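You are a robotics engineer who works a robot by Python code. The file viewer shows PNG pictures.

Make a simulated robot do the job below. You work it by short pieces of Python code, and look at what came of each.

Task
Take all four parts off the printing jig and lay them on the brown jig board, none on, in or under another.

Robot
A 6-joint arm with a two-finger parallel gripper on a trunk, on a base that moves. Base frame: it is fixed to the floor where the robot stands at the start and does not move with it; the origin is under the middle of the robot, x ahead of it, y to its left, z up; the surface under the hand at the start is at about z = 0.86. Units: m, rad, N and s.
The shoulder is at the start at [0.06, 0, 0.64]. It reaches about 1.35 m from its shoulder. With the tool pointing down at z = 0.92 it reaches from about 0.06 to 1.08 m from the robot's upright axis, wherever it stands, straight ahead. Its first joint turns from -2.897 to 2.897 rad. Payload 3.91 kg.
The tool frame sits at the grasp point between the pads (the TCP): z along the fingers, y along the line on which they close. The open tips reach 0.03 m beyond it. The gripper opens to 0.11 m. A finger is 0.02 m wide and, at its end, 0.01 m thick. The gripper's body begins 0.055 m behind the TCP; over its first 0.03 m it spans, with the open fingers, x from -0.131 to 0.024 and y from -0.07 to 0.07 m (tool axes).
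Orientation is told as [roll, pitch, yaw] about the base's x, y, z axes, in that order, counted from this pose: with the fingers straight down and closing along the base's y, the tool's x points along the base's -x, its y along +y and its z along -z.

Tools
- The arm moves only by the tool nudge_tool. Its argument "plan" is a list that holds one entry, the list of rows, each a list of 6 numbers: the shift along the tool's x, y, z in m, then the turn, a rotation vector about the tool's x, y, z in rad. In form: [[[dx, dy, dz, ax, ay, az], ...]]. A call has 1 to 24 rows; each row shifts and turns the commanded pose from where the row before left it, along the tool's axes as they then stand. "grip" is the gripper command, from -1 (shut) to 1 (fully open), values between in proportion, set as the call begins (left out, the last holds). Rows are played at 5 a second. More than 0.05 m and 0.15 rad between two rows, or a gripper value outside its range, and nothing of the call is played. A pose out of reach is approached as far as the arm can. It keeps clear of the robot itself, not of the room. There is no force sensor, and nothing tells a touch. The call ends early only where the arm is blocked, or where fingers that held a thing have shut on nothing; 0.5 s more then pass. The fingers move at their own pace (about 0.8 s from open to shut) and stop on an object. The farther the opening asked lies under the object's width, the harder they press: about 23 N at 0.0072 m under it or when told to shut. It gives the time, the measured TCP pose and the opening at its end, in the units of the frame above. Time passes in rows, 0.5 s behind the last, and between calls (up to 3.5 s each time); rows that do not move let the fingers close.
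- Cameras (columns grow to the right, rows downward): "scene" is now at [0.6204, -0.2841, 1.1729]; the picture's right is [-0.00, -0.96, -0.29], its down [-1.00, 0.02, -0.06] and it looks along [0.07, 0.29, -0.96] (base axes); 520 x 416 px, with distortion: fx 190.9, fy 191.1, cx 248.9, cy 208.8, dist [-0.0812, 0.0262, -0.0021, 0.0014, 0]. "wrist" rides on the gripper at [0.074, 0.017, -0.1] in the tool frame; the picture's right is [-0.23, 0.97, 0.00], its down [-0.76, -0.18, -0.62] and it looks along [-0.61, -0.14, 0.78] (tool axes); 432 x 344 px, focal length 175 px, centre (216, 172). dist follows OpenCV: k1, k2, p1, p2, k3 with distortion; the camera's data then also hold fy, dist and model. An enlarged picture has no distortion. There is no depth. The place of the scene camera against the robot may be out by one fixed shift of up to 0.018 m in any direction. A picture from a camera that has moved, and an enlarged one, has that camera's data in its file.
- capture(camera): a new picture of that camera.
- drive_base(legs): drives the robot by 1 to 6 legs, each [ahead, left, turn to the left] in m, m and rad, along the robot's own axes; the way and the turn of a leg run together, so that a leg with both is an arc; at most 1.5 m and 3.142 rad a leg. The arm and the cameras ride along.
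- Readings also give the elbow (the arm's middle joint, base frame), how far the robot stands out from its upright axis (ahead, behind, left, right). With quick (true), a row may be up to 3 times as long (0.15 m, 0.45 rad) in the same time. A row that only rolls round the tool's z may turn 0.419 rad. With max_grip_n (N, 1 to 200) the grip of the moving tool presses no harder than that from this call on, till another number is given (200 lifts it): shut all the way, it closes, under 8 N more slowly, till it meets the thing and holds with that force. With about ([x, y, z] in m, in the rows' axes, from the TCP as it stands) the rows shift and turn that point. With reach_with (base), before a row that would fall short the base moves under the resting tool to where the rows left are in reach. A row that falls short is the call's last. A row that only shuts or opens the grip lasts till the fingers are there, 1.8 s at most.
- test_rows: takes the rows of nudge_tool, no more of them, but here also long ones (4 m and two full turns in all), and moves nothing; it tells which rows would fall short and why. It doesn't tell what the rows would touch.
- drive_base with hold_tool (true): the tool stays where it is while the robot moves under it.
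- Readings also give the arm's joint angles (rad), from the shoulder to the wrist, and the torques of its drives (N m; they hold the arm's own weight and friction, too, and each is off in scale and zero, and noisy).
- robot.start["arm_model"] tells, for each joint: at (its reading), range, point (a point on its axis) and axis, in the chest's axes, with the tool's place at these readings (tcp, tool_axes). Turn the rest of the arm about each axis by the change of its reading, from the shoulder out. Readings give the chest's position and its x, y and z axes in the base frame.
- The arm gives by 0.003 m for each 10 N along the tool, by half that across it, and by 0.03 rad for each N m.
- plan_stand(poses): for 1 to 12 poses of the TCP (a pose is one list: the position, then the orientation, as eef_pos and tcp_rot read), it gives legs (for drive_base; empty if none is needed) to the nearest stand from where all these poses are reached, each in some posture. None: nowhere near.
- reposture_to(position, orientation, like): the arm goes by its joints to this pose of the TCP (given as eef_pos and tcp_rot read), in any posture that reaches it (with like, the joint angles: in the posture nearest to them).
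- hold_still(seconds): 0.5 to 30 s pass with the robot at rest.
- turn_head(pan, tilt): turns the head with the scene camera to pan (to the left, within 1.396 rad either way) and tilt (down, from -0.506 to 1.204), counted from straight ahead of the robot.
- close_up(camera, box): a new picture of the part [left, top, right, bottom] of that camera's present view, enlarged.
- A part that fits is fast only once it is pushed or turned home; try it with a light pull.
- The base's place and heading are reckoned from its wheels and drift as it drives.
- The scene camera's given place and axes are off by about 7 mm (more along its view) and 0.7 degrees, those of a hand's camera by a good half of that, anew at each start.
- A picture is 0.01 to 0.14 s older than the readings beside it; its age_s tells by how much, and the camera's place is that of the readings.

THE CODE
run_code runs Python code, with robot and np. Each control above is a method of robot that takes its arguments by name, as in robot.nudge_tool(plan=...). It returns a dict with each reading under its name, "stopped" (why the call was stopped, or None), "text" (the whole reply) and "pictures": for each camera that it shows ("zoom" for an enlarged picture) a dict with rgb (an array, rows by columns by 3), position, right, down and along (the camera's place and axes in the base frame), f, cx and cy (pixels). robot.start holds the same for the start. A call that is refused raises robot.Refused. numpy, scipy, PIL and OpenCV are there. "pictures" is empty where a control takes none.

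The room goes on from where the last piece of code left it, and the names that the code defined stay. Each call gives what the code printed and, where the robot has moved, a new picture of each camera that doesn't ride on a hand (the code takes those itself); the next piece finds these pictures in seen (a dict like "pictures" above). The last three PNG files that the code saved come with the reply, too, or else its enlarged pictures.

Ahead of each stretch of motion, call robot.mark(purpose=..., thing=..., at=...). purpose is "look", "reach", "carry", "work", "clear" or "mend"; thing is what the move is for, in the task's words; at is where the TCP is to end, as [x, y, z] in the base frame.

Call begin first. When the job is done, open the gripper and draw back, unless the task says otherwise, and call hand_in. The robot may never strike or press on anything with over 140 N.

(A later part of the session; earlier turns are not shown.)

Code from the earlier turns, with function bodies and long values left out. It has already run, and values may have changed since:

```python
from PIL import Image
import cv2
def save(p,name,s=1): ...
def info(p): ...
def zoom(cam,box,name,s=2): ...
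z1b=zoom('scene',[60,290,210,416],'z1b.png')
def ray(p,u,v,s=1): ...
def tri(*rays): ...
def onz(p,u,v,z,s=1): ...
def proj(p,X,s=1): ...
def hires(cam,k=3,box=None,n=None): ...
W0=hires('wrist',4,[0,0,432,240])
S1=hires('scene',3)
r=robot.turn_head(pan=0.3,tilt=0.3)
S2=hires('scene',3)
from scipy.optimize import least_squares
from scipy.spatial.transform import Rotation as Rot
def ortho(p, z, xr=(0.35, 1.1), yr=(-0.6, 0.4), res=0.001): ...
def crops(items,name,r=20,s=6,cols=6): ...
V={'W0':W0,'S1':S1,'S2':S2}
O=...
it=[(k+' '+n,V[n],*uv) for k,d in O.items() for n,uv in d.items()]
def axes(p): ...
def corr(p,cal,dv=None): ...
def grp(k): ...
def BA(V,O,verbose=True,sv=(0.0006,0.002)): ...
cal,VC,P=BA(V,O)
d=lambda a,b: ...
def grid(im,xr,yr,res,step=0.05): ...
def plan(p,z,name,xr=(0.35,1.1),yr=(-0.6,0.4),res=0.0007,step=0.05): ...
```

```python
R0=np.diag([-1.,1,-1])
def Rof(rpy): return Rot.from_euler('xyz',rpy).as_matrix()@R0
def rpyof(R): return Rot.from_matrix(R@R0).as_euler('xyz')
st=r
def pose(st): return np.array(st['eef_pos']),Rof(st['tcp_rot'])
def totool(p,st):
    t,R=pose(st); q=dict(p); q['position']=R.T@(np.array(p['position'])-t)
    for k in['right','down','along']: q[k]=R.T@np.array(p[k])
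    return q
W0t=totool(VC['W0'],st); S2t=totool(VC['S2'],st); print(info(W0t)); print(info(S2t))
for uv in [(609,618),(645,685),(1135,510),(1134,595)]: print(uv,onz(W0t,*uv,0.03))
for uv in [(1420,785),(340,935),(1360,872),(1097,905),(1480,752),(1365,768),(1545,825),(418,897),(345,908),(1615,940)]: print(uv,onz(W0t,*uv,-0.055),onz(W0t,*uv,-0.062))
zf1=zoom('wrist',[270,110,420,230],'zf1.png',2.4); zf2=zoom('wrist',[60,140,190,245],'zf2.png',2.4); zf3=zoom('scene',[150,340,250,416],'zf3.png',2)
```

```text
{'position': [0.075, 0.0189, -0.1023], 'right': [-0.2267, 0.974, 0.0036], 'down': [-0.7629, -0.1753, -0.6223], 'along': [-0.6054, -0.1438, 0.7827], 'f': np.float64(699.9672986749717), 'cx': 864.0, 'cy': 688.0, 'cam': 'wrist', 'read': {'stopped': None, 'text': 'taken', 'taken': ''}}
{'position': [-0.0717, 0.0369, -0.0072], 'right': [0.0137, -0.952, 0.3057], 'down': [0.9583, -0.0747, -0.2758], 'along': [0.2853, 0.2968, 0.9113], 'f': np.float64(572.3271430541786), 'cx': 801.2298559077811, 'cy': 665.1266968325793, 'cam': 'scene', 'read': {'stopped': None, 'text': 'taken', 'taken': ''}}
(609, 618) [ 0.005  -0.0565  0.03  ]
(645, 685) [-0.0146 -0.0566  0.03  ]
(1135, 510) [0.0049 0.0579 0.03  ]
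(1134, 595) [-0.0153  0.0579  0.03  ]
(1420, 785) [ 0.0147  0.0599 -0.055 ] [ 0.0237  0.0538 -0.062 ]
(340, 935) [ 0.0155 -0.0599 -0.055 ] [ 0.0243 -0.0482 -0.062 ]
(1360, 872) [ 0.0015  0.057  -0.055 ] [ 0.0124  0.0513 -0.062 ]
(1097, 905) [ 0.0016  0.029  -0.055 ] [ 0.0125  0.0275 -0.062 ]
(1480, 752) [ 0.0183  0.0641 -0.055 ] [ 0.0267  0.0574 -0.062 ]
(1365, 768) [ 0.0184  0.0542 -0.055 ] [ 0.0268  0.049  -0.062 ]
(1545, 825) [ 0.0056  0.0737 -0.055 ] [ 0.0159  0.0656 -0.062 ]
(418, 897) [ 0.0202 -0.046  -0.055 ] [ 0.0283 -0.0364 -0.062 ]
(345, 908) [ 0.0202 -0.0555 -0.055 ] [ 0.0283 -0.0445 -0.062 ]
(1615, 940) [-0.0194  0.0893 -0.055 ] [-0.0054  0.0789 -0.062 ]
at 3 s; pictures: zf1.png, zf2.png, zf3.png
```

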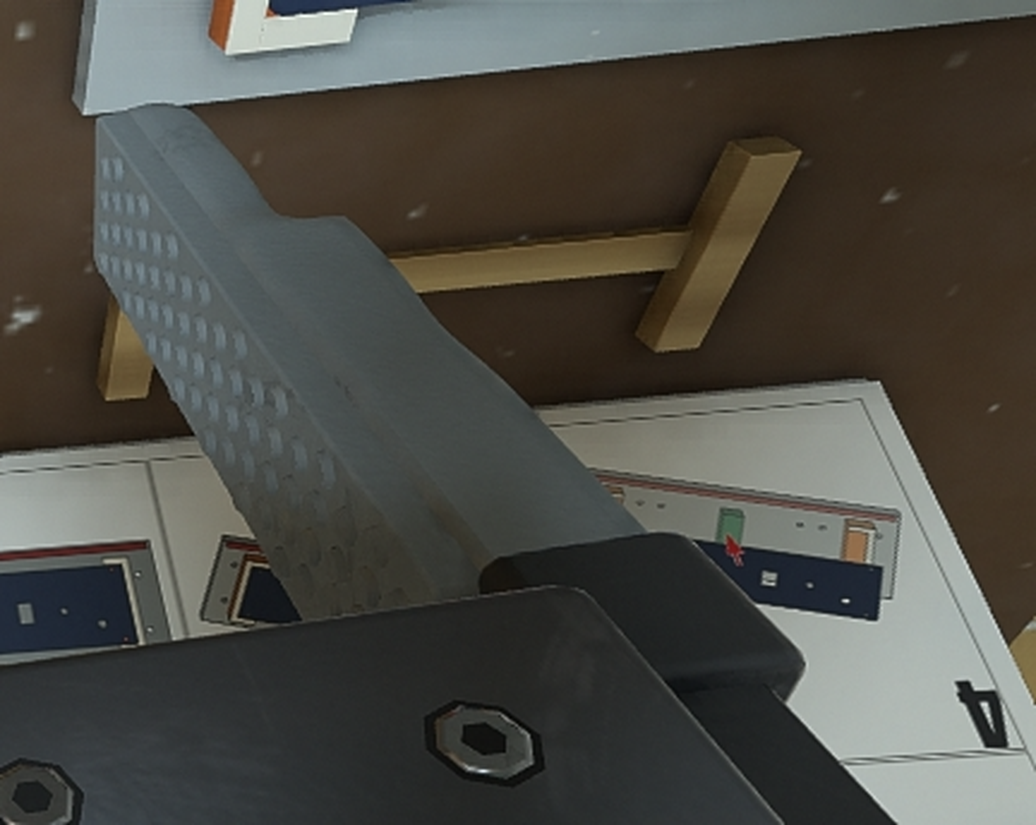

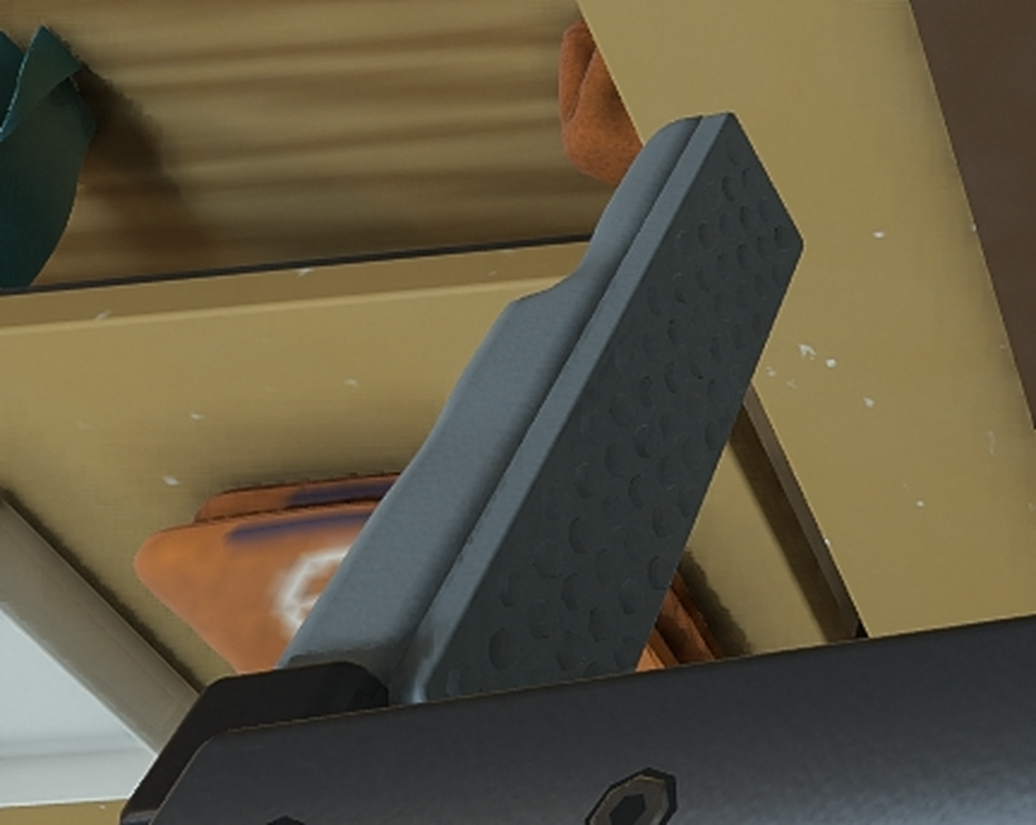

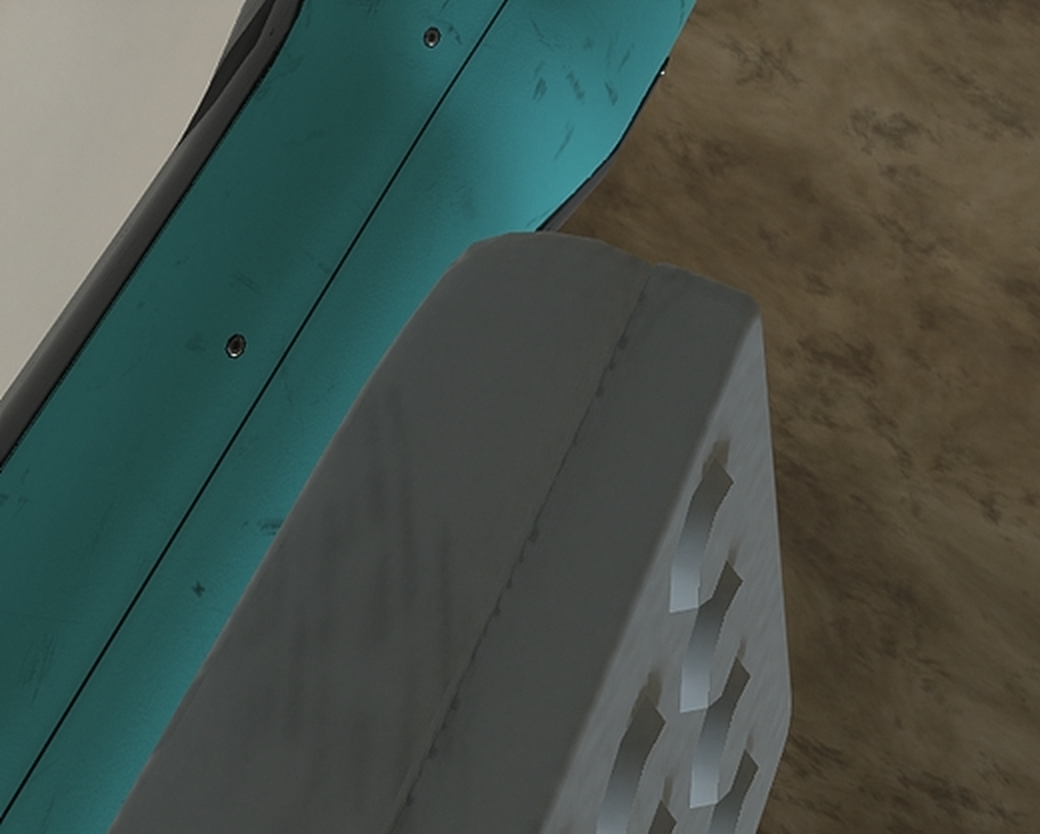

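```python
def like(z,pc,pn):
    # give a zoom the corrected pose of mosaic pc (nominal pn)
    q=dict(z); 
    for k in['position','right','down','along']: q[k]=pc[k]
    q['f']=z['f']*pc['f']/pn['f']; return q
a=like(zf1,W0t,W0); b=like(zf2,W0t,W0); c=like(zf3,S2t,S2)
print(tri(ray(a,96,262,2.4),ray(c,762,315,2)))
print(tri(ray(a,97,120,2.4),ray(c,791,725,2)))
for z_ in (0.01,0.015,0.02,0.025,0.03):
    print(z_,onz(a,96,262,z_,2.4),onz(a,97,120,z_,2.4),onz(b,803,243,z_,2.4),onz(b,734,113,z_,2.4))
```

```text
(array([-0.0116,  0.0565,  0.0258]), [np.float64(0.00010334903858757122), np.float64(0.00010334903858756475)])
(array([0.0072, 0.0566, 0.0259]), [np.float64(2.2658595624037222e-05), np.float64(2.265859562402792e-05)])
0.01 [-0.001  0.052  0.01 ] [0.0156 0.052  0.01  ] [-0.0006 -0.0451  0.01  ] [ 0.0157 -0.0449  0.01  ]
0.015 [-0.0044  0.0534  0.015 ] [0.013  0.0534 0.015 ] [-0.004  -0.0479  0.015 ] [ 0.0131 -0.0478  0.015 ]
0.02 [-0.0077  0.0549  0.02  ] [0.0103 0.0549 0.02  ] [-0.0074 -0.0508  0.02  ] [ 0.0104 -0.0506  0.02  ]
0.025 [-0.0111  0.0564  0.025 ] [0.0077 0.0564 0.025 ] [-0.0107 -0.0536  0.025 ] [ 0.0078 -0.0535  0.025 ]
0.03 [-0.0145  0.0579  0.03  ] [0.0051 0.0578 0.03  ] [-0.0141 -0.0565  0.03  ] [ 0.0051 -0.0563  0.03  ]
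at 3 s; pictures: none, as the robot has not moved
```

```python
def onplane(p,u,v,n,c,s=1):
    o,d=ray(p,u,v,s); n=np.array(n,float); return o+d*(c-n@o)/(n@d)
print('finger +y outline')
for uv in [(97,120),(130,108),(160,103),(185,107),(200,122),(275,214),(310,217),(345,217),(440,325),(535,405),(645,530),(430,600)]: print(uv,onplane(a,*uv,[1,0,0],0.0075,2.4))
print('finger -y outline')
for uv in [(734,113),(700,116),(670,122),(645,145),(580,270),(550,291),(513,302),(430,430),(280,665),(425,700)]: print(uv,onplane(b,*uv,[1,0,0],0.0075,2.4))
ev=(P['ph_lf']-P['ph_rf']+P['ph_lb']-P['ph_rb']); ev[2]=0; ev/=np.linalg.norm(ev); eu=np.array([ev[1],-ev[0],0]); ez=np.array([0,0,1.])
J=np.array([eu,ev,ez]); print('yaw',np.arctan2(eu[1],eu[0]))
for k in P: 
    if k[0]!='t': print(k,J@P[k])
zz=like(z1b,VC['S1'],S1)
print('green',J@onz(zz,725,359,0.8891,2),J@onz(zz,797,378,0.8891,2))
print('board',J@onz(VC['S2'],1269,897,0.8776),J@onz(VC['S2'],233,640,0.8776),J@onz(VC['S1'],1424,378,0.8776),'table',J@onz(VC['W0'],324,112,0.8746))
g1=zoom('scene',[100,145,130,180],'g1.png'); g2=zoom('scene',[55,165,105,205],'g2.png'); g3=zoom('scene',[190,195,235,230],'g3.png')
```

```text
finger +y outline
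(97, 120) [0.0075 0.0565 0.0254]
(130, 108) [0.0075 0.0605 0.0266]
(160, 103) [0.0075 0.0636 0.0263]
(185, 107) [0.0075 0.0656 0.0242]
(200, 122) [0.0075 0.0658 0.0202]
(275, 214) [ 0.0075  0.0654 -0.0002]
(310, 217) [ 0.0075  0.0679 -0.0018]
(345, 217) [ 0.0075  0.0705 -0.0029]
(440, 325) [ 0.0075  0.0701 -0.0207]
(535, 405) [ 0.0075  0.0712 -0.0317]
(645, 530) [ 0.0075  0.0707 -0.0449]
(430, 600) [ 0.0075  0.0561 -0.048 ]
finger -y outline
(734, 113) [ 0.0075 -0.0538  0.0255]
(700, 116) [ 0.0075 -0.0581  0.0265]
(670, 122) [ 0.0075 -0.0618  0.0265]
(645, 145) [ 0.0075 -0.0633  0.0225]
(580, 270) [ 0.0075 -0.0621  0.0005]
(550, 291) [ 0.0075 -0.0642 -0.0021]
(513, 302) [ 0.0075 -0.0678 -0.0027]
(430, 430) [ 0.0075 -0.0679 -0.0196]
(280, 665) [ 0.0075 -0.068  -0.0431]
(425, 700) [ 0.0075 -0.0535 -0.0481]
yaw -0.11277336829020243
ph_rf [ 0.4968 -0.0645  0.9037]
ph_rb [ 0.5959 -0.0646  0.9037]
bh_rf [ 0.5066 -0.0994  0.8891]
bh_rb [ 0.5858 -0.0995  0.8892]
bc_rf [ 0.4576 -0.1243  0.8891]
bc_rb [ 0.6355 -0.124   0.8891]
n_of [ 0.4791 -0.0895  0.9037]
n_ob [ 0.6135 -0.0895  0.9036]
n_if [ 0.4791 -0.0539  0.9038]
n_ib [ 0.6135 -0.0537  0.9038]
ph_lb [0.5957 0.2611 0.9037]
ph_lf [0.497  0.2613 0.9037]
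wood_lb [ 0.5755 -0.1641  0.8911]
wood_lf [ 0.5268 -0.1644  0.8911]
wood_rb [ 0.5754 -0.3561  0.8911]
wood_rf [ 0.5269 -0.3566  0.8911]
sheet_r [ 0.7839 -0.2231  0.8803]
sheet_l [0.7833 0.1927 0.8815]
green [0.5989 0.114  0.8891] [0.5996 0.0847 0.8891]
board [ 0.4348 -0.371   0.8776] [0.4336 0.337  0.8776] [ 0.9847 -0.3708  0.8776] table [ 0.4255 -0.474   0.8746]
at 3 s; pictures: g1.png, g2.png, g3.png
```

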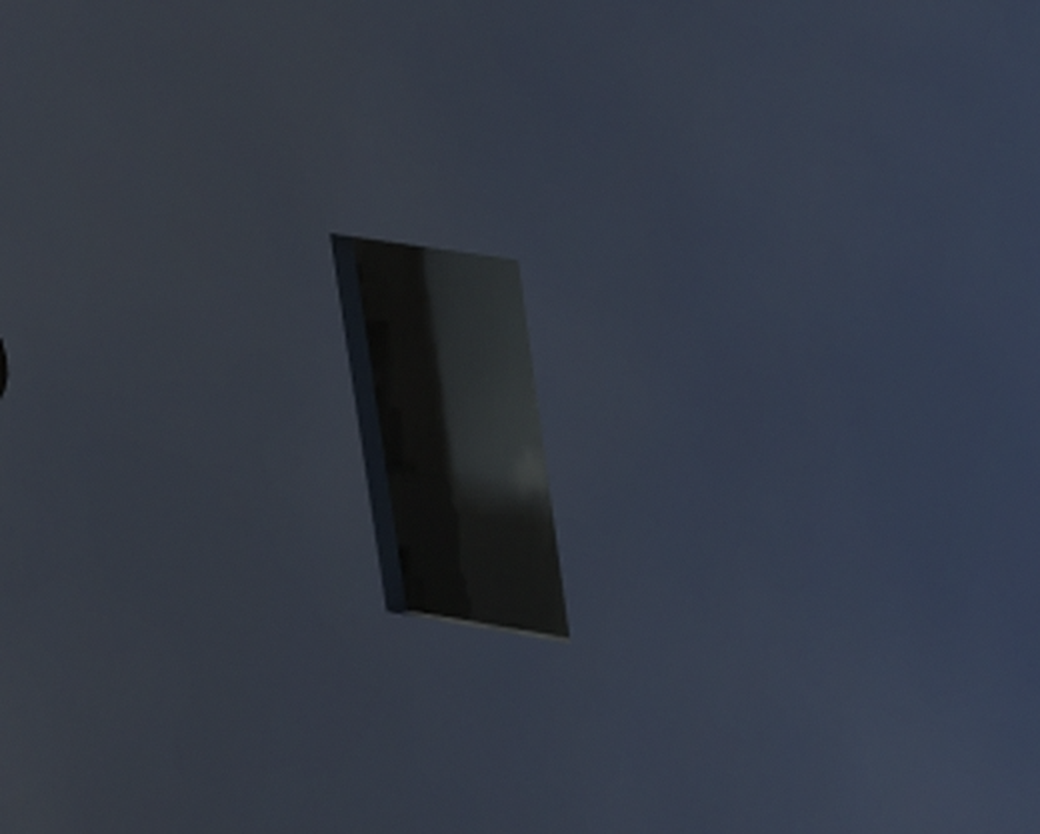

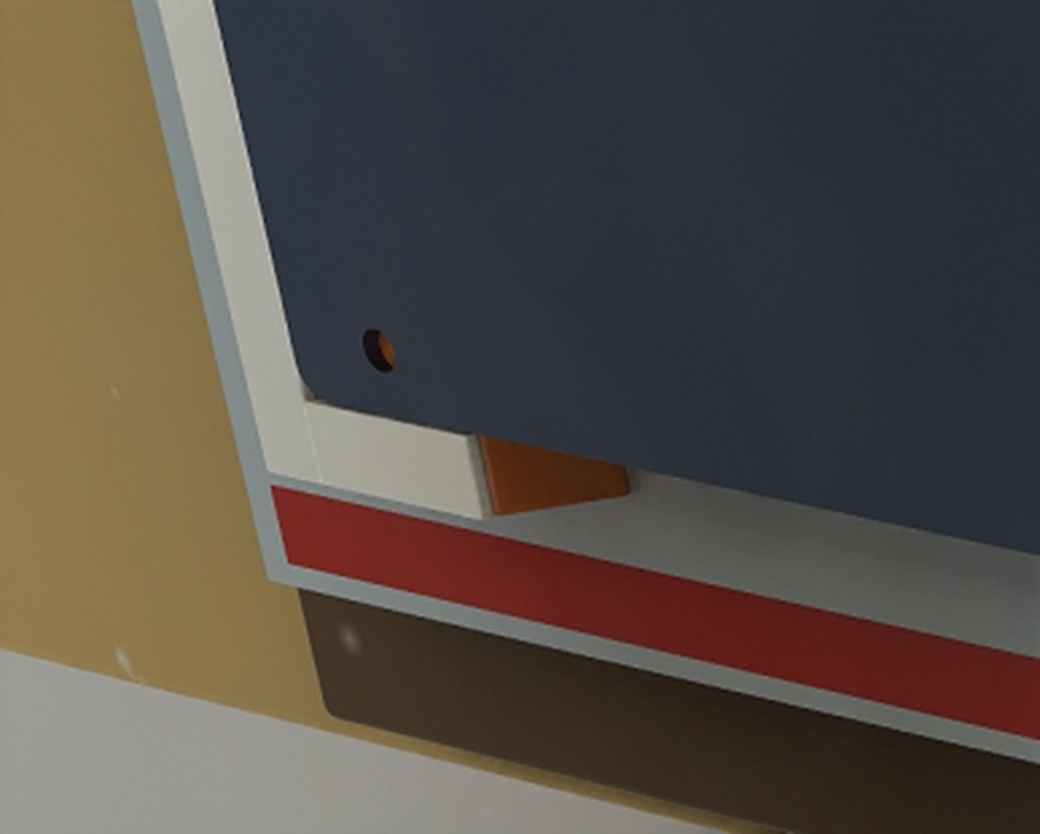

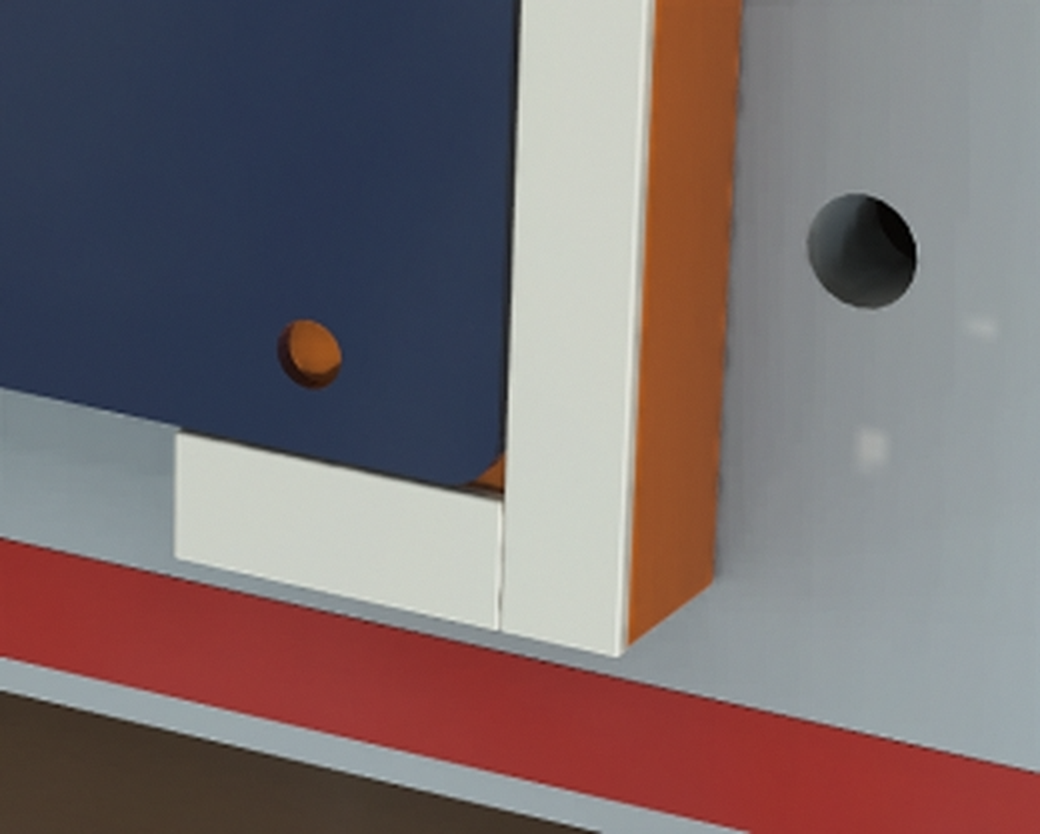

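```python
am=robot.start['arm_model']; CH=np.array(robot.start['chest position']); CA=np.array(robot.start['chest axes']).T
at=np.array(am['at']); PT=np.array(am['point']); AX=np.array(am['axis']); RNG=np.array(am['range'])
def fk(q,full=False):
    R=np.eye(3);t=np.zeros(3);pts=[]
    for i in range(7):
        pts.append(CH+CA@(R@PT[i]+t))
        if i==2: continue
        Ri=Rot.from_rotvec(AX[i]/np.linalg.norm(AX[i])*(q[i]-at[i])).as_matrix()
        t=t+R@(PT[i]-Ri@PT[i]); R=R@Ri
    p=CH+CA@(R@np.array(am['tcp'])+t); Rt=CA@R@np.array(am['tool_axes']).T
    return (p,Rt,np.array(pts)) if full else (p,Rt)
II=[0,1,3,4,5,6]
def ik(p,R,q0):
    def f(x):
        q=np.zeros(7);q[II]=x;a,b=fk(q); return np.r_[a-p,0.3*Rot.from_matrix(b@R.T).as_rotvec()]
    s=least_squares(f,np.array(q0)[II]); q=np.zeros(7);q[II]=s.x; return q,np.abs(s.fun).max()
print(fk(st['joint angles']),pose(st))
def Wd(u,v,z): return u*eu+v*ev+z*ez
def Rside(h,phi):
    z=np.cos(phi)*h-np.sin(phi)*ez; y=-(np.sin(phi)*h+np.cos(phi)*ez); return np.array([np.cross(y,z),y,z]).T
from scipy.interpolate import CubicSpline, PchipInterpolator
from scipy.spatial.transform import RotationSpline, Slerp
def path(poses,n,ease=(True,True),L=0.3):
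    ps=np.array([p for p,_ in poses]); Rs=Rot.from_matrix([R for _,R in poses])
    ds=np.hypot(np.linalg.norm(np.diff(ps,axis=0),axis=1),L*(Rs[:-1].inv()*Rs[1:]).magnitude()); s=np.r_[0,np.cumsum(ds)]; s/=s[-1]
    w=np.ones(n); m=max(1,min(4,n//3))
    for i in range(m):
        if ease[0]: w[i]=min(w[i],(i+0.6)/(m+0.6))
        if ease[1]: w[-1-i]=min(w[-1-i],(i+0.6)/(m+0.6))
    t=np.clip(np.cumsum(w)/w.sum(),0,1)
    pp=PchipInterpolator(s,ps)(t)
    qs=Rs.as_quat()
    for i in range(1,len(qs)):
        if qs[i]@qs[i-1]<0: qs[i]*=-1
    RR=Rot.from_quat(PchipInterpolator(s,qs)(t)).as_matrix()
    return list(zip(pp,RR))
def rows(start,traj):
    out=[];p,R=start
    for p2,R2 in traj:
        out.append(np.r_[R.T@(p2-p),Rot.from_matrix(R.T@R2).as_rotvec()]); p,R=p2,R2
    return np.array(out)
def check(start,traj,q0,every=2):
    rw=rows(start,traj); print('max step',np.linalg.norm(rw[:,:3],axis=1).max().round(4),np.linalg.norm(rw[:,3:],axis=1).max().round(3))
    q=np.array(q0)
    for i,(p,R) in enumerate(traj):
        q,e=ik(p,R,q); bad=((q<RNG[:,0]-1e-6)|(q>RNG[:,1]+1e-6)).any()
        if i%every==every-1 or bad or i==len(traj)-1:
            pts=fk(q,True)[2]; print(i,'uvz',J@p,'q',q[II].round(2),'wrist',(J@pts[5]).round(2),'elb',pts[3].round(2),'BAD' if bad or e>1e-3 else '')
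    return q
phi=np.radians(13); Rp=Rside(eu,phi)
S=pose(st)
pre=(Wd(0.425,0.13,0.955),Rp)
tr=path([S,pre],24); q1=check(S,tr,st['joint angles'])
gr=(Wd(0.49,0.13,0.935),Rp); q2=check(pre,path([pre,gr],4),q1)
h45=(eu+ev)/np.sqrt(2)
pl=(Wd(0.78,-0.35,0.94),Rside(ev,np.radians(30)))
tr=path([gr,(Wd(0.49,0.11,1.02),Rside(eu,np.radians(30))),(Wd(0.55,-0.25,1.06),Rside(h45,np.radians(40))),(Wd(0.74,-0.38,1.02),Rside(ev,np.radians(35))),pl],24); q3=check(gr,tr,q2,1)
```

```text
(array([ 0.4999, -0.3154,  1.1537]), array([[-1.    , -0.0003,  0.0009],
       [-0.0003,  1.    ,  0.0018],
       [-0.0009,  0.0018, -1.    ]])) (array([ 0.5027, -0.3174,  1.1517]), array([[-1.   , -0.001, -0.002],
       [-0.001,  1.   ,  0.001],
       [ 0.002,  0.001, -1.   ]]))
max step 0.0229 0.104
1 uvz [ 0.5325 -0.2494  1.1469] q [ 0.61 -0.08  1.52 -0.01  1.68 -0.63] wrist [ 0.53 -0.25  1.35] elb [0.06 0.   1.23] 
3 uvz [ 0.525  -0.2227  1.1334] q [ 0.56 -0.15  1.61 -0.03  1.56 -0.66] wrist [ 0.51 -0.21  1.34] elb [0.02 0.02 1.23] 
5 uvz [ 0.5138 -0.1831  1.1134] q [ 0.48 -0.25  1.75 -0.06  1.39 -0.7 ] wrist [ 0.47 -0.15  1.31] elb [-0.03  0.05  1.23] 
7 uvz [ 0.5025 -0.1435  1.0934] q [ 0.39 -0.34  1.87 -0.11  1.22 -0.72] wrist [ 0.43 -0.1   1.28] elb [-0.08  0.06  1.21] 
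9 uvz [ 0.4913 -0.104   1.0734] q [ 0.29 -0.43  2.   -0.19  1.05 -0.73] wrist [ 0.39 -0.05  1.25] elb [-0.14  0.06  1.2 ] 
11 uvz [ 0.4801 -0.0644  1.0534] q [ 0.17 -0.51  2.11 -0.3   0.88 -0.7 ] wrist [ 0.36 -0.01  1.21] elb [-0.19  0.04  1.18] 
13 uvz [ 0.4689 -0.0248  1.0333] q [ 0.04 -0.58  2.22 -0.46  0.73 -0.61] wrist [0.32 0.03 1.17] elb [-0.23  0.01  1.16] 
15 uvz [0.4577 0.0147 1.0133] q [-0.1  -0.63  2.33 -0.71  0.62 -0.44] wrist [0.29 0.06 1.12] elb [-0.25 -0.03  1.15] 
17 uvz [0.4465 0.0543 0.9933] q [-0.25 -0.66  2.42 -1.04  0.56 -0.2 ] wrist [0.26 0.08 1.08] elb [-0.26 -0.08  1.14] 
19 uvz [0.4352 0.0939 0.9733] q [-0.4  -0.67  2.5  -1.38  0.57  0.06] wrist [0.24 0.11 1.04] elb [-0.25 -0.13  1.13] 
21 uvz [0.4277 0.1205 0.9598] q [-0.49 -0.66  2.55 -1.58  0.6   0.21] wrist [0.23 0.12 1.01] elb [-0.23 -0.16  1.14] 
23 uvz [0.425 0.13  0.955] q [-0.53 -0.66  2.56 -1.65  0.62  0.26] wrist [0.23 0.13 1.  ] elb [-0.22 -0.16  1.14] 
max step 0.0247 0.0
1 uvz [0.4575 0.13   0.945 ] q [-0.44 -0.59  2.55 -1.78  0.55  0.39] wrist [0.26 0.13 0.99] elb [-0.2  -0.12  1.16] 
3 uvz [0.49  0.13  0.935] q [-0.38 -0.51  2.54 -1.93  0.51  0.53] wrist [0.29 0.13 0.98] elb [-0.17 -0.09  1.18] 
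max step 0.0533 0.158
0 uvz [0.4898 0.1298 0.9404] q [-0.38 -0.52  2.52 -1.86  0.5   0.46] wrist [0.29 0.13 0.99] elb [-0.18 -0.09  1.18] 
1 uvz [0.4894 0.1287 0.9554] q [-0.37 -0.53  2.48 -1.65  0.47  0.25] wrist [0.29 0.13 1.02] elb [-0.18 -0.09  1.17] 
2 uvz [0.4891 0.1251 0.9797] q [-0.36 -0.55  2.41 -1.32  0.47 -0.09] wrist [0.3  0.13 1.06] elb [-0.19 -0.09  1.17] 
3 uvz [0.4893 0.1174 1.0076] q [-0.32 -0.55  2.33 -0.95  0.5  -0.47] wrist [0.31 0.12 1.1 ] elb [-0.2  -0.09  1.17] 
4 uvz [0.4906 0.1046 1.0234] q [-0.24 -0.56  2.28 -0.62  0.5  -0.83] wrist [0.32 0.1  1.13] elb [-0.21 -0.06  1.17] 
5 uvz [0.4939 0.0798 1.0318] q [-0.1  -0.56  2.26 -0.22  0.48 -1.29] wrist [0.32 0.06 1.15] elb [-0.22 -0.03  1.16] 
6 uvz [0.4991 0.0429 1.0391] q [ 0.09 -0.56  2.23  0.24  0.53 -1.84] wrist [0.33 0.01 1.16] elb [-0.21  0.02  1.17] 
7 uvz [ 0.5058 -0.0025  1.0453] q [ 0.29 -0.52  2.19  0.57  0.67 -2.3 ] wrist [ 0.35 -0.04  1.17] elb [-0.19  0.07  1.18] 
8 uvz [ 0.5135 -0.0532  1.0504] q [ 0.48 -0.47  2.15  0.76  0.85 -2.62] wrist [ 0.36 -0.11  1.18] elb [-0.14  0.1   1.19] 
9 uvz [ 0.522  -0.1057  1.0544] q [ 0.63 -0.39  2.09  0.85  1.03 -2.84] wrist [ 0.38 -0.18  1.18] elb [-0.09  0.11  1.21] 
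10 uvz [ 0.5307 -0.1566  1.0573] q [ 0.75 -0.3   2.01  0.89  1.18 -3.01] wrist [ 0.4  -0.24  1.19] elb [-0.04  0.09  1.22] BAD
11 uvz [ 0.5394 -0.2026  1.0591] q [ 0.82 -0.21  1.94  0.89  1.31 -3.14] wrist [ 0.41 -0.3   1.19] elb [0.01 0.06 1.23] BAD
12 uvz [ 0.5476 -0.2404  1.0599] q [ 0.87 -0.13  1.86  0.88  1.42 -3.23] wrist [ 0.43 -0.35  1.19] elb [0.04 0.03 1.23] BAD
13 uvz [ 0.5583 -0.2698  1.0596] q [ 0.9  -0.06  1.79  0.87  1.53 -3.31] wrist [ 0.46 -0.39  1.19] elb [ 0.07 -0.01  1.23] BAD
14 uvz [ 0.5804 -0.2987  1.0574] q [ 0.9   0.04  1.69  0.85  1.64 -3.39] wrist [ 0.5  -0.43  1.19] elb [ 0.1  -0.06  1.23] BAD
15 uvz [ 0.6108 -0.3259  1.0534] q [ 0.89  0.15  1.57  0.82  1.75 -3.48] wrist [ 0.55 -0.47  1.18] elb [ 0.15 -0.11  1.22] BAD
16 uvz [ 0.6459 -0.3495  1.0475] q [ 0.87  0.27  1.43  0.8   1.87 -3.56] wrist [ 0.61 -0.5   1.18] elb [ 0.19 -0.15  1.2 ] BAD
17 uvz [ 0.682  -0.3676  1.0398] q [ 0.84  0.37  1.3   0.78  1.97 -3.62] wrist [ 0.66 -0.53  1.16] elb [ 0.23 -0.19  1.18] BAD
18 uvz [ 0.7155 -0.3783  1.0302] q [ 0.81  0.46  1.2   0.78  2.04 -3.65] wrist [ 0.71 -0.54  1.15] elb [ 0.27 -0.22  1.15] BAD
19 uvz [ 0.7425 -0.3796  1.0184] q [ 0.8   0.51  1.14  0.81  2.06 -3.64] wrist [ 0.74 -0.55  1.14] elb [ 0.29 -0.24  1.13] BAD
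20 uvz [ 0.7596 -0.3713  0.9925] q [ 0.78  0.54  1.16  0.83  2.04 -3.65] wrist [ 0.76 -0.54  1.1 ] elb [ 0.3  -0.24  1.13] BAD
21 uvz [ 0.7709 -0.3607  0.9645] q [ 0.76  0.55  1.2   0.84  2.   -3.67] wrist [ 0.77 -0.54  1.07] elb [ 0.31 -0.24  1.12] BAD
22 uvz [ 0.7775 -0.353   0.9465] q [ 0.75  0.56  1.22  0.85  1.98 -3.69] wrist [ 0.78 -0.53  1.05] elb [ 0.32 -0.24  1.12] BAD
23 uvz [ 0.78 -0.35  0.94] q [ 0.75  0.56  1.23  0.86  1.98 -3.69] wrist [ 0.78 -0.53  1.04] elb [ 0.32 -0.24  1.12] BAD
at 3 s; pictures: none, as the robot has not moved
```

```python
CH0=CH.copy()
ZT=0.0265
def tcp_from_tip(tip,R,g): return tip-R@np.array([0,g/2,ZT])   # inner corner of the lower (+y) fingertip
zb_=0.8891; zt_=0.8776
pre=(tcp_from_tip(Wd(0.47,0.131,zb_+0.0105),Rp,0.05),Rp); gr=(tcp_from_tip(Wd(0.51,0.131,zb_+0.0105),Rp,0.05),Rp)
Rl=Rside(ev,np.radians(36.5)); far=Wd(0.748,-0.235,zt_); pl=(far-Rl[:,2]*(0.0905+ZT),Rl); pl_up=(pl[0]+Wd(-0.01,-0.03,0.07),Rl)
Rl2=Rside(ev,np.radians(65)); pl2=(tcp_from_tip(Wd(0.748,-0.355,zt_+0.006),Rl2,0.11),Rl2)
for du,dv in [(0,0),(-0.05,0),(0,-0.1),(0,-0.15),(-0.05,-0.1),(-0.05,-0.15),(-0.1,-0.15),(0,-0.2)]:
    CH=CH0+Wd(du,dv,0)
    print(du,dv,*[ik(*p_,q0)[0][II].round(2) for p_,q0 in [(pre,q2),(gr,q2),(pl_up,[.75,.5,0,1.2,-2.3,-1.9,-.5]),(pl,[.75,.5,0,1.2,-2.3,-1.9,-.5]),(pl2,[.75,.5,0,1.2,-2.6,-1.7,-.5])]])
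CH=CH0.copy()
for z_ in (0.75,0.87): print('bench',J@onz(VC['W0'],0,745,z_),J@onz(VC['W0'],530,690,z_))
print('stand legs',J@onz(VC['S2'],1255,1235,0),J@onz(VC['S2'],1560,1058,0),'wall',J@onz(VC['S2'],640,760,0),J@onz(VC['S2'],642,940,0))
a1=zoom('wrist',[0,110,200,300],'a1.png',2.4)
```

```text
0 0 [-0.46 -0.59  2.58 -1.81  0.58  0.43] [-0.38 -0.51  2.54 -1.95  0.52  0.55] [ 0.78  0.48  1.19 -2.36 -2.02 -0.51] [ 0.74  0.47  1.33 -2.38 -1.9  -0.59] [ 0.65  0.37  1.4  -2.77 -1.61 -0.57]
-0.05 0 [-0.36 -0.49  2.53 -1.98  0.51  0.58] [-0.3  -0.41  2.49 -2.11  0.48  0.69] [ 0.74  0.56  1.06 -2.33 -2.03 -0.45] [ 0.71  0.54  1.21 -2.36 -1.91 -0.53] [ 0.62  0.45  1.28 -2.76 -1.63 -0.52]
0 -0.1 [-0.75 -0.44  2.5  -1.71  0.85  0.47] [-0.66 -0.38  2.47 -1.79  0.77  0.52] [ 0.68  0.37  1.36 -2.34 -1.91 -0.48] [ 0.64  0.37  1.48 -2.35 -1.8  -0.55] [ 0.54  0.29  1.51 -2.75 -1.54 -0.48]
0 -0.15 [-0.85 -0.35  2.45 -1.68  0.93  0.49] [-0.76 -0.31  2.42 -1.74  0.86  0.52] [ 0.62  0.32  1.42 -2.32 -1.86 -0.46] [ 0.58  0.33  1.54 -2.33 -1.75 -0.53] [ 0.47  0.25  1.56 -2.73 -1.5  -0.42]
-0.05 -0.1 [-0.64 -0.36  2.46 -1.81  0.75  0.53] [-0.56 -0.3   2.42 -1.89  0.69  0.58] [ 0.65  0.45  1.24 -2.31 -1.92 -0.43] [ 0.61  0.45  1.36 -2.33 -1.8  -0.5 ] [ 0.51  0.37  1.4  -2.74 -1.56 -0.44]
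-0.05 -0.15 [-0.74 -0.29  2.41 -1.76  0.84  0.53] [-0.66 -0.24  2.37 -1.83  0.78  0.57] [ 0.59  0.4   1.31 -2.3  -1.86 -0.41] [ 0.56  0.41  1.42 -2.31 -1.75 -0.48] [ 0.45  0.33  1.44 -2.73 -1.52 -0.39]
-0.1 -0.15 [-0.64 -0.23  2.36 -1.84  0.77  0.58] [-0.58 -0.17  2.31 -1.9   0.72  0.61] [ 0.57  0.49  1.17 -2.28 -1.87 -0.36] [ 0.53  0.49  1.3  -2.3  -1.76 -0.43] [ 0.43  0.42  1.32 -2.73 -1.55 -0.36]
0 -0.2 [-0.93 -0.27  2.39 -1.65  1.    0.51] [-0.84 -0.23  2.36 -1.71  0.93  0.53] [ 0.57  0.28  1.48 -2.3  -1.81 -0.43] [ 0.52  0.3   1.59 -2.31 -1.69 -0.5 ] [ 0.41  0.23  1.59 -2.72 -1.47 -0.37]
bench [ 0.8305 -1.1514  0.75  ] [ 0.8227 -0.6023  0.75  ]
bench [ 0.742  -0.9365  0.87  ] [ 0.7361 -0.5181  0.87  ]
stand legs [-0.9615 -1.0996  0.    ] [-0.264  -1.3647  0.    ] wall [-0.1451  0.53    0.    ] [-0.7345  0.5207  0.    ]
at 3 s; pictures: a1.png
```

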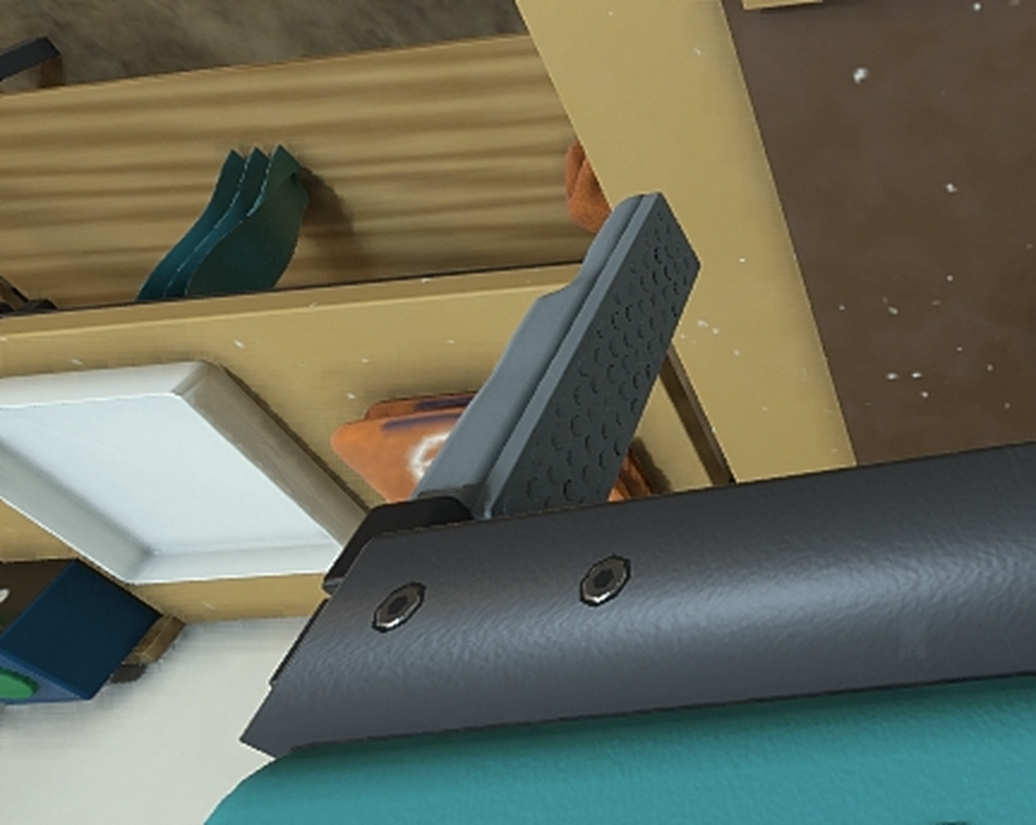

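```python
def Rside(h,phi):
    z=np.cos(phi)*h-np.sin(phi)*ez; y=(np.sin(phi)*h+np.cos(phi)*ez); return np.array([np.cross(y,z),y,z]).T
def tcp_from_tip(tip,R,g): return tip-R@np.array([0,-g/2,ZT])   # lower finger is -y
Rp=Rside(eu,np.radians(13))
CH=CH0+Wd(0,-0.12,0)
qs,_=ik(*S,st['joint angles']); print(qs)
app=(Wd(0.405,0.131,0.985),Rp); qa,e=ik(*app,[-.8,-.5,0,2.45,1.5,-.9,.4]); print(qa,e,rpyof(Rp))
for t in np.linspace(0,1,11):
    p,R=fk(qs+(qa-qs)*t); print(round(t,1),J@p,'z',J@R[:,2],'y',J@R[:,1])
pre=(tcp_from_tip(Wd(0.47,0.131,zb_+0.0105),Rp,0.05),Rp); gr=(tcp_from_tip(Wd(0.51,0.131,zb_+0.0105),Rp,0.05),Rp)
print(ik(*pre,qa),ik(*gr,qa))
up=(gr[0]+Wd(-0.01,-0.01,0.08),Rp); qu,_=ik(*up,qa)
Rl=Rside(ev,np.radians(36.5)); pl=(far-Rl[:,2]*(0.0905+ZT),Rl); pl_up=(pl[0]+Wd(-0.015,-0.025,0.06),Rl)
ql,e=ik(*pl_up,[.7,.4,0,1.3,.8,1.9,-.5]); print(qu,ql,e)
cor=np.array([[0.145,0,0.004],[0.145,0,0.117],[-0.21,0,0.117],[-0.21,0,0.004]])
for t in np.linspace(0,1,11):
    p,R=fk(qu+(ql-qu)*t); print(round(t,1),(J@p).round(3),'y',(J@R[:,1]).round(2),((p+cor@R.T)@J.T).round(2).tolist())
CH=CH0.copy()
```

```text
[ 0.4103 -0.1397  0.      1.5675  0.0002  1.7161 -0.4113]
[-0.919  -0.5003  0.      2.4336  1.6102 -0.9916  0.2878] 7.843572363390339e-10 [ 1.3439  0.     -1.6836]
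0.0 [ 0.5352 -0.2588  1.1517] z [-0.0021  0.0008 -1.    ] y [-0.1135  0.9935  0.001 ]
0.1 [ 0.5841 -0.167   1.1303] z [ 0.2382  0.1218 -0.9636] y [-0.1828  0.98    0.0787]
0.2 [ 0.6128 -0.0705  1.122 ] z [ 0.4313  0.2786 -0.8581] y [-0.2257  0.9542  0.1963]
0.3 [0.6214 0.0194 1.1234] z [ 0.5726  0.4251 -0.7011] y [-0.247   0.9048  0.3468]
0.4 [0.6129 0.094  1.1288] z [ 0.6732  0.5259 -0.5199] y [-0.2447  0.8219  0.5144]
0.5 [0.5925 0.1482 1.1318] z [ 0.7507  0.5625 -0.3465] y [-0.214   0.7033  0.6779]
0.6 [0.5645 0.1806 1.1265] z [ 0.8194  0.5334 -0.2102] y [-0.1528  0.5566  0.8166]
0.7 [0.5316 0.1926 1.1089] z [ 0.884   0.4488 -0.1311] y [-0.0656  0.3966  0.9157]
0.8 [0.4944 0.1866 1.0776] z [ 0.9391  0.3236 -0.1155] y [0.0364 0.2407 0.9699]
0.9 [0.4524 0.1654 1.0348] z [ 0.9731  0.171  -0.1544] y [0.1379 0.1046 0.9849]
1.0 [0.405 0.131 0.985] z [ 0.9744 -0.     -0.225 ] y [0.225  0.     0.9744]
(array([-0.7944, -0.4039,  0.    ,  2.4848,  1.4455, -0.8847,  0.4764]), np.float64(1.1525092309666186e-14)) (array([-0.7005, -0.3502,  0.    ,  2.45  ,  1.3706, -0.8072,  0.5189]), np.float64(4.926614671774132e-12))
[-0.7017 -0.4376  0.      2.3507  1.5531 -0.7879  0.259 ] [ 0.6552  0.3378  0.      1.4165  0.8062  1.8749 -0.4894] 6.393108265001501e-11
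0.0 [0.48  0.121 1.01 ] y [0.22 0.   0.97] [[0.48, 0.27, 1.01], [0.59, 0.27, 0.98], [0.59, -0.09, 0.98], [0.48, -0.09, 1.01]]
0.1 [0.543 0.146 1.031] y [0.22 0.09 0.97] [[0.52, 0.29, 1.02], [0.63, 0.31, 1.0], [0.69, -0.04, 1.02], [0.58, -0.06, 1.04]]
0.2 [0.604 0.156 1.046] y [0.21 0.2  0.96] [[0.56, 0.29, 1.03], [0.67, 0.32, 1.0], [0.78, -0.01, 1.04], [0.67, -0.04, 1.07]]
0.3 [0.662 0.15  1.055] y [0.18 0.3  0.94] [[0.6, 0.28, 1.03], [0.7, 0.32, 0.99], [0.86, 0.01, 1.06], [0.76, -0.03, 1.09]]
0.4 [0.714 0.125 1.056] y [0.14 0.4  0.9 ] [[0.63, 0.24, 1.02], [0.72, 0.29, 0.98], [0.93, 0.02, 1.07], [0.84, -0.04, 1.11]]
0.5 [0.755 0.081 1.052] y [0.11 0.49 0.87] [[0.66, 0.18, 1.01], [0.74, 0.24, 0.96], [0.99, 0.01, 1.06], [0.91, -0.05, 1.11]]
0.6 [0.785 0.02  1.043] y [0.07 0.56 0.83] [[0.67, 0.1, 1.0], [0.74, 0.17, 0.94], [1.02, -0.01, 1.05], [0.96, -0.09, 1.1]]
0.7 [ 0.799 -0.057  1.031] y [0.03 0.6  0.8 ] [[0.67, 0.0, 0.99], [0.72, 0.08, 0.93], [1.04, -0.06, 1.02], [0.99, -0.13, 1.08]]
0.8 [ 0.795 -0.148  1.02 ] y [0.01 0.63 0.78] [[0.66, -0.11, 0.99], [0.69, -0.03, 0.92], [1.03, -0.11, 0.99], [1.0, -0.2, 1.06]]
0.9 [ 0.773 -0.248  1.011] y [-0.01  0.62  0.78] [[0.63, -0.23, 0.99], [0.65, -0.14, 0.92], [1.0, -0.18, 0.96], [0.98, -0.27, 1.03]]
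1.0 [ 0.733 -0.354  1.007] y [-0.    0.59  0.8 ] [[0.59, -0.35, 1.0], [0.59, -0.26, 0.94], [0.94, -0.26, 0.94], [0.94, -0.35, 1.0]]
at 3 s; pictures: none, as the robot has not moved
```

```python
robot.mark(purpose="reach",thing="blue panel on the printing jig",at=[0.5027,-0.3174,1.1517])
d_=Wd(0,-0.12,0)
st=robot.drive_base(legs=[[float(d_[0]),float(d_[1]),0]],hold_tool=True)
print(st['text']); print({k:info(v) for k,v in st['pictures'].items()})
S3=hires('scene',3); W3=hires('wrist',4,[0,0,432,240]); save(S3,'S3.png'); save(W3,'W3.png'); st3=st
```

```text
clock: 6.0
eef_pos: [0.5044, -0.3164, 1.1519]
tcp_rot: [0.002, 0.002, 0.004]
grip_width: 0.11
joint angles: [0.408, -0.147, 0.0, 1.569, 0.0, 1.719, -0.408]
joint torques: [0.67, -15.36, 0.78, -22.35, 0.01, -0.51, 0.15]
elbow: [0.0101, -0.1044, 1.2313]
robot x, y, heading: [-0.0135, -0.1128, 0.003]
stands out: [0.633, 0.305, 0.305, 0.305]
chest position: [0.0493, -0.1216, 0.6396]
chest axes: [[1.0, 0.0034, -0.0021], [-0.0034, 1.0, 0.0004], [0.0021, -0.0004, 1.0]]
head pan, tilt: [0.302, 0.298]
{}
at 6 s; pictures: scene, S3.png, W3.png
```

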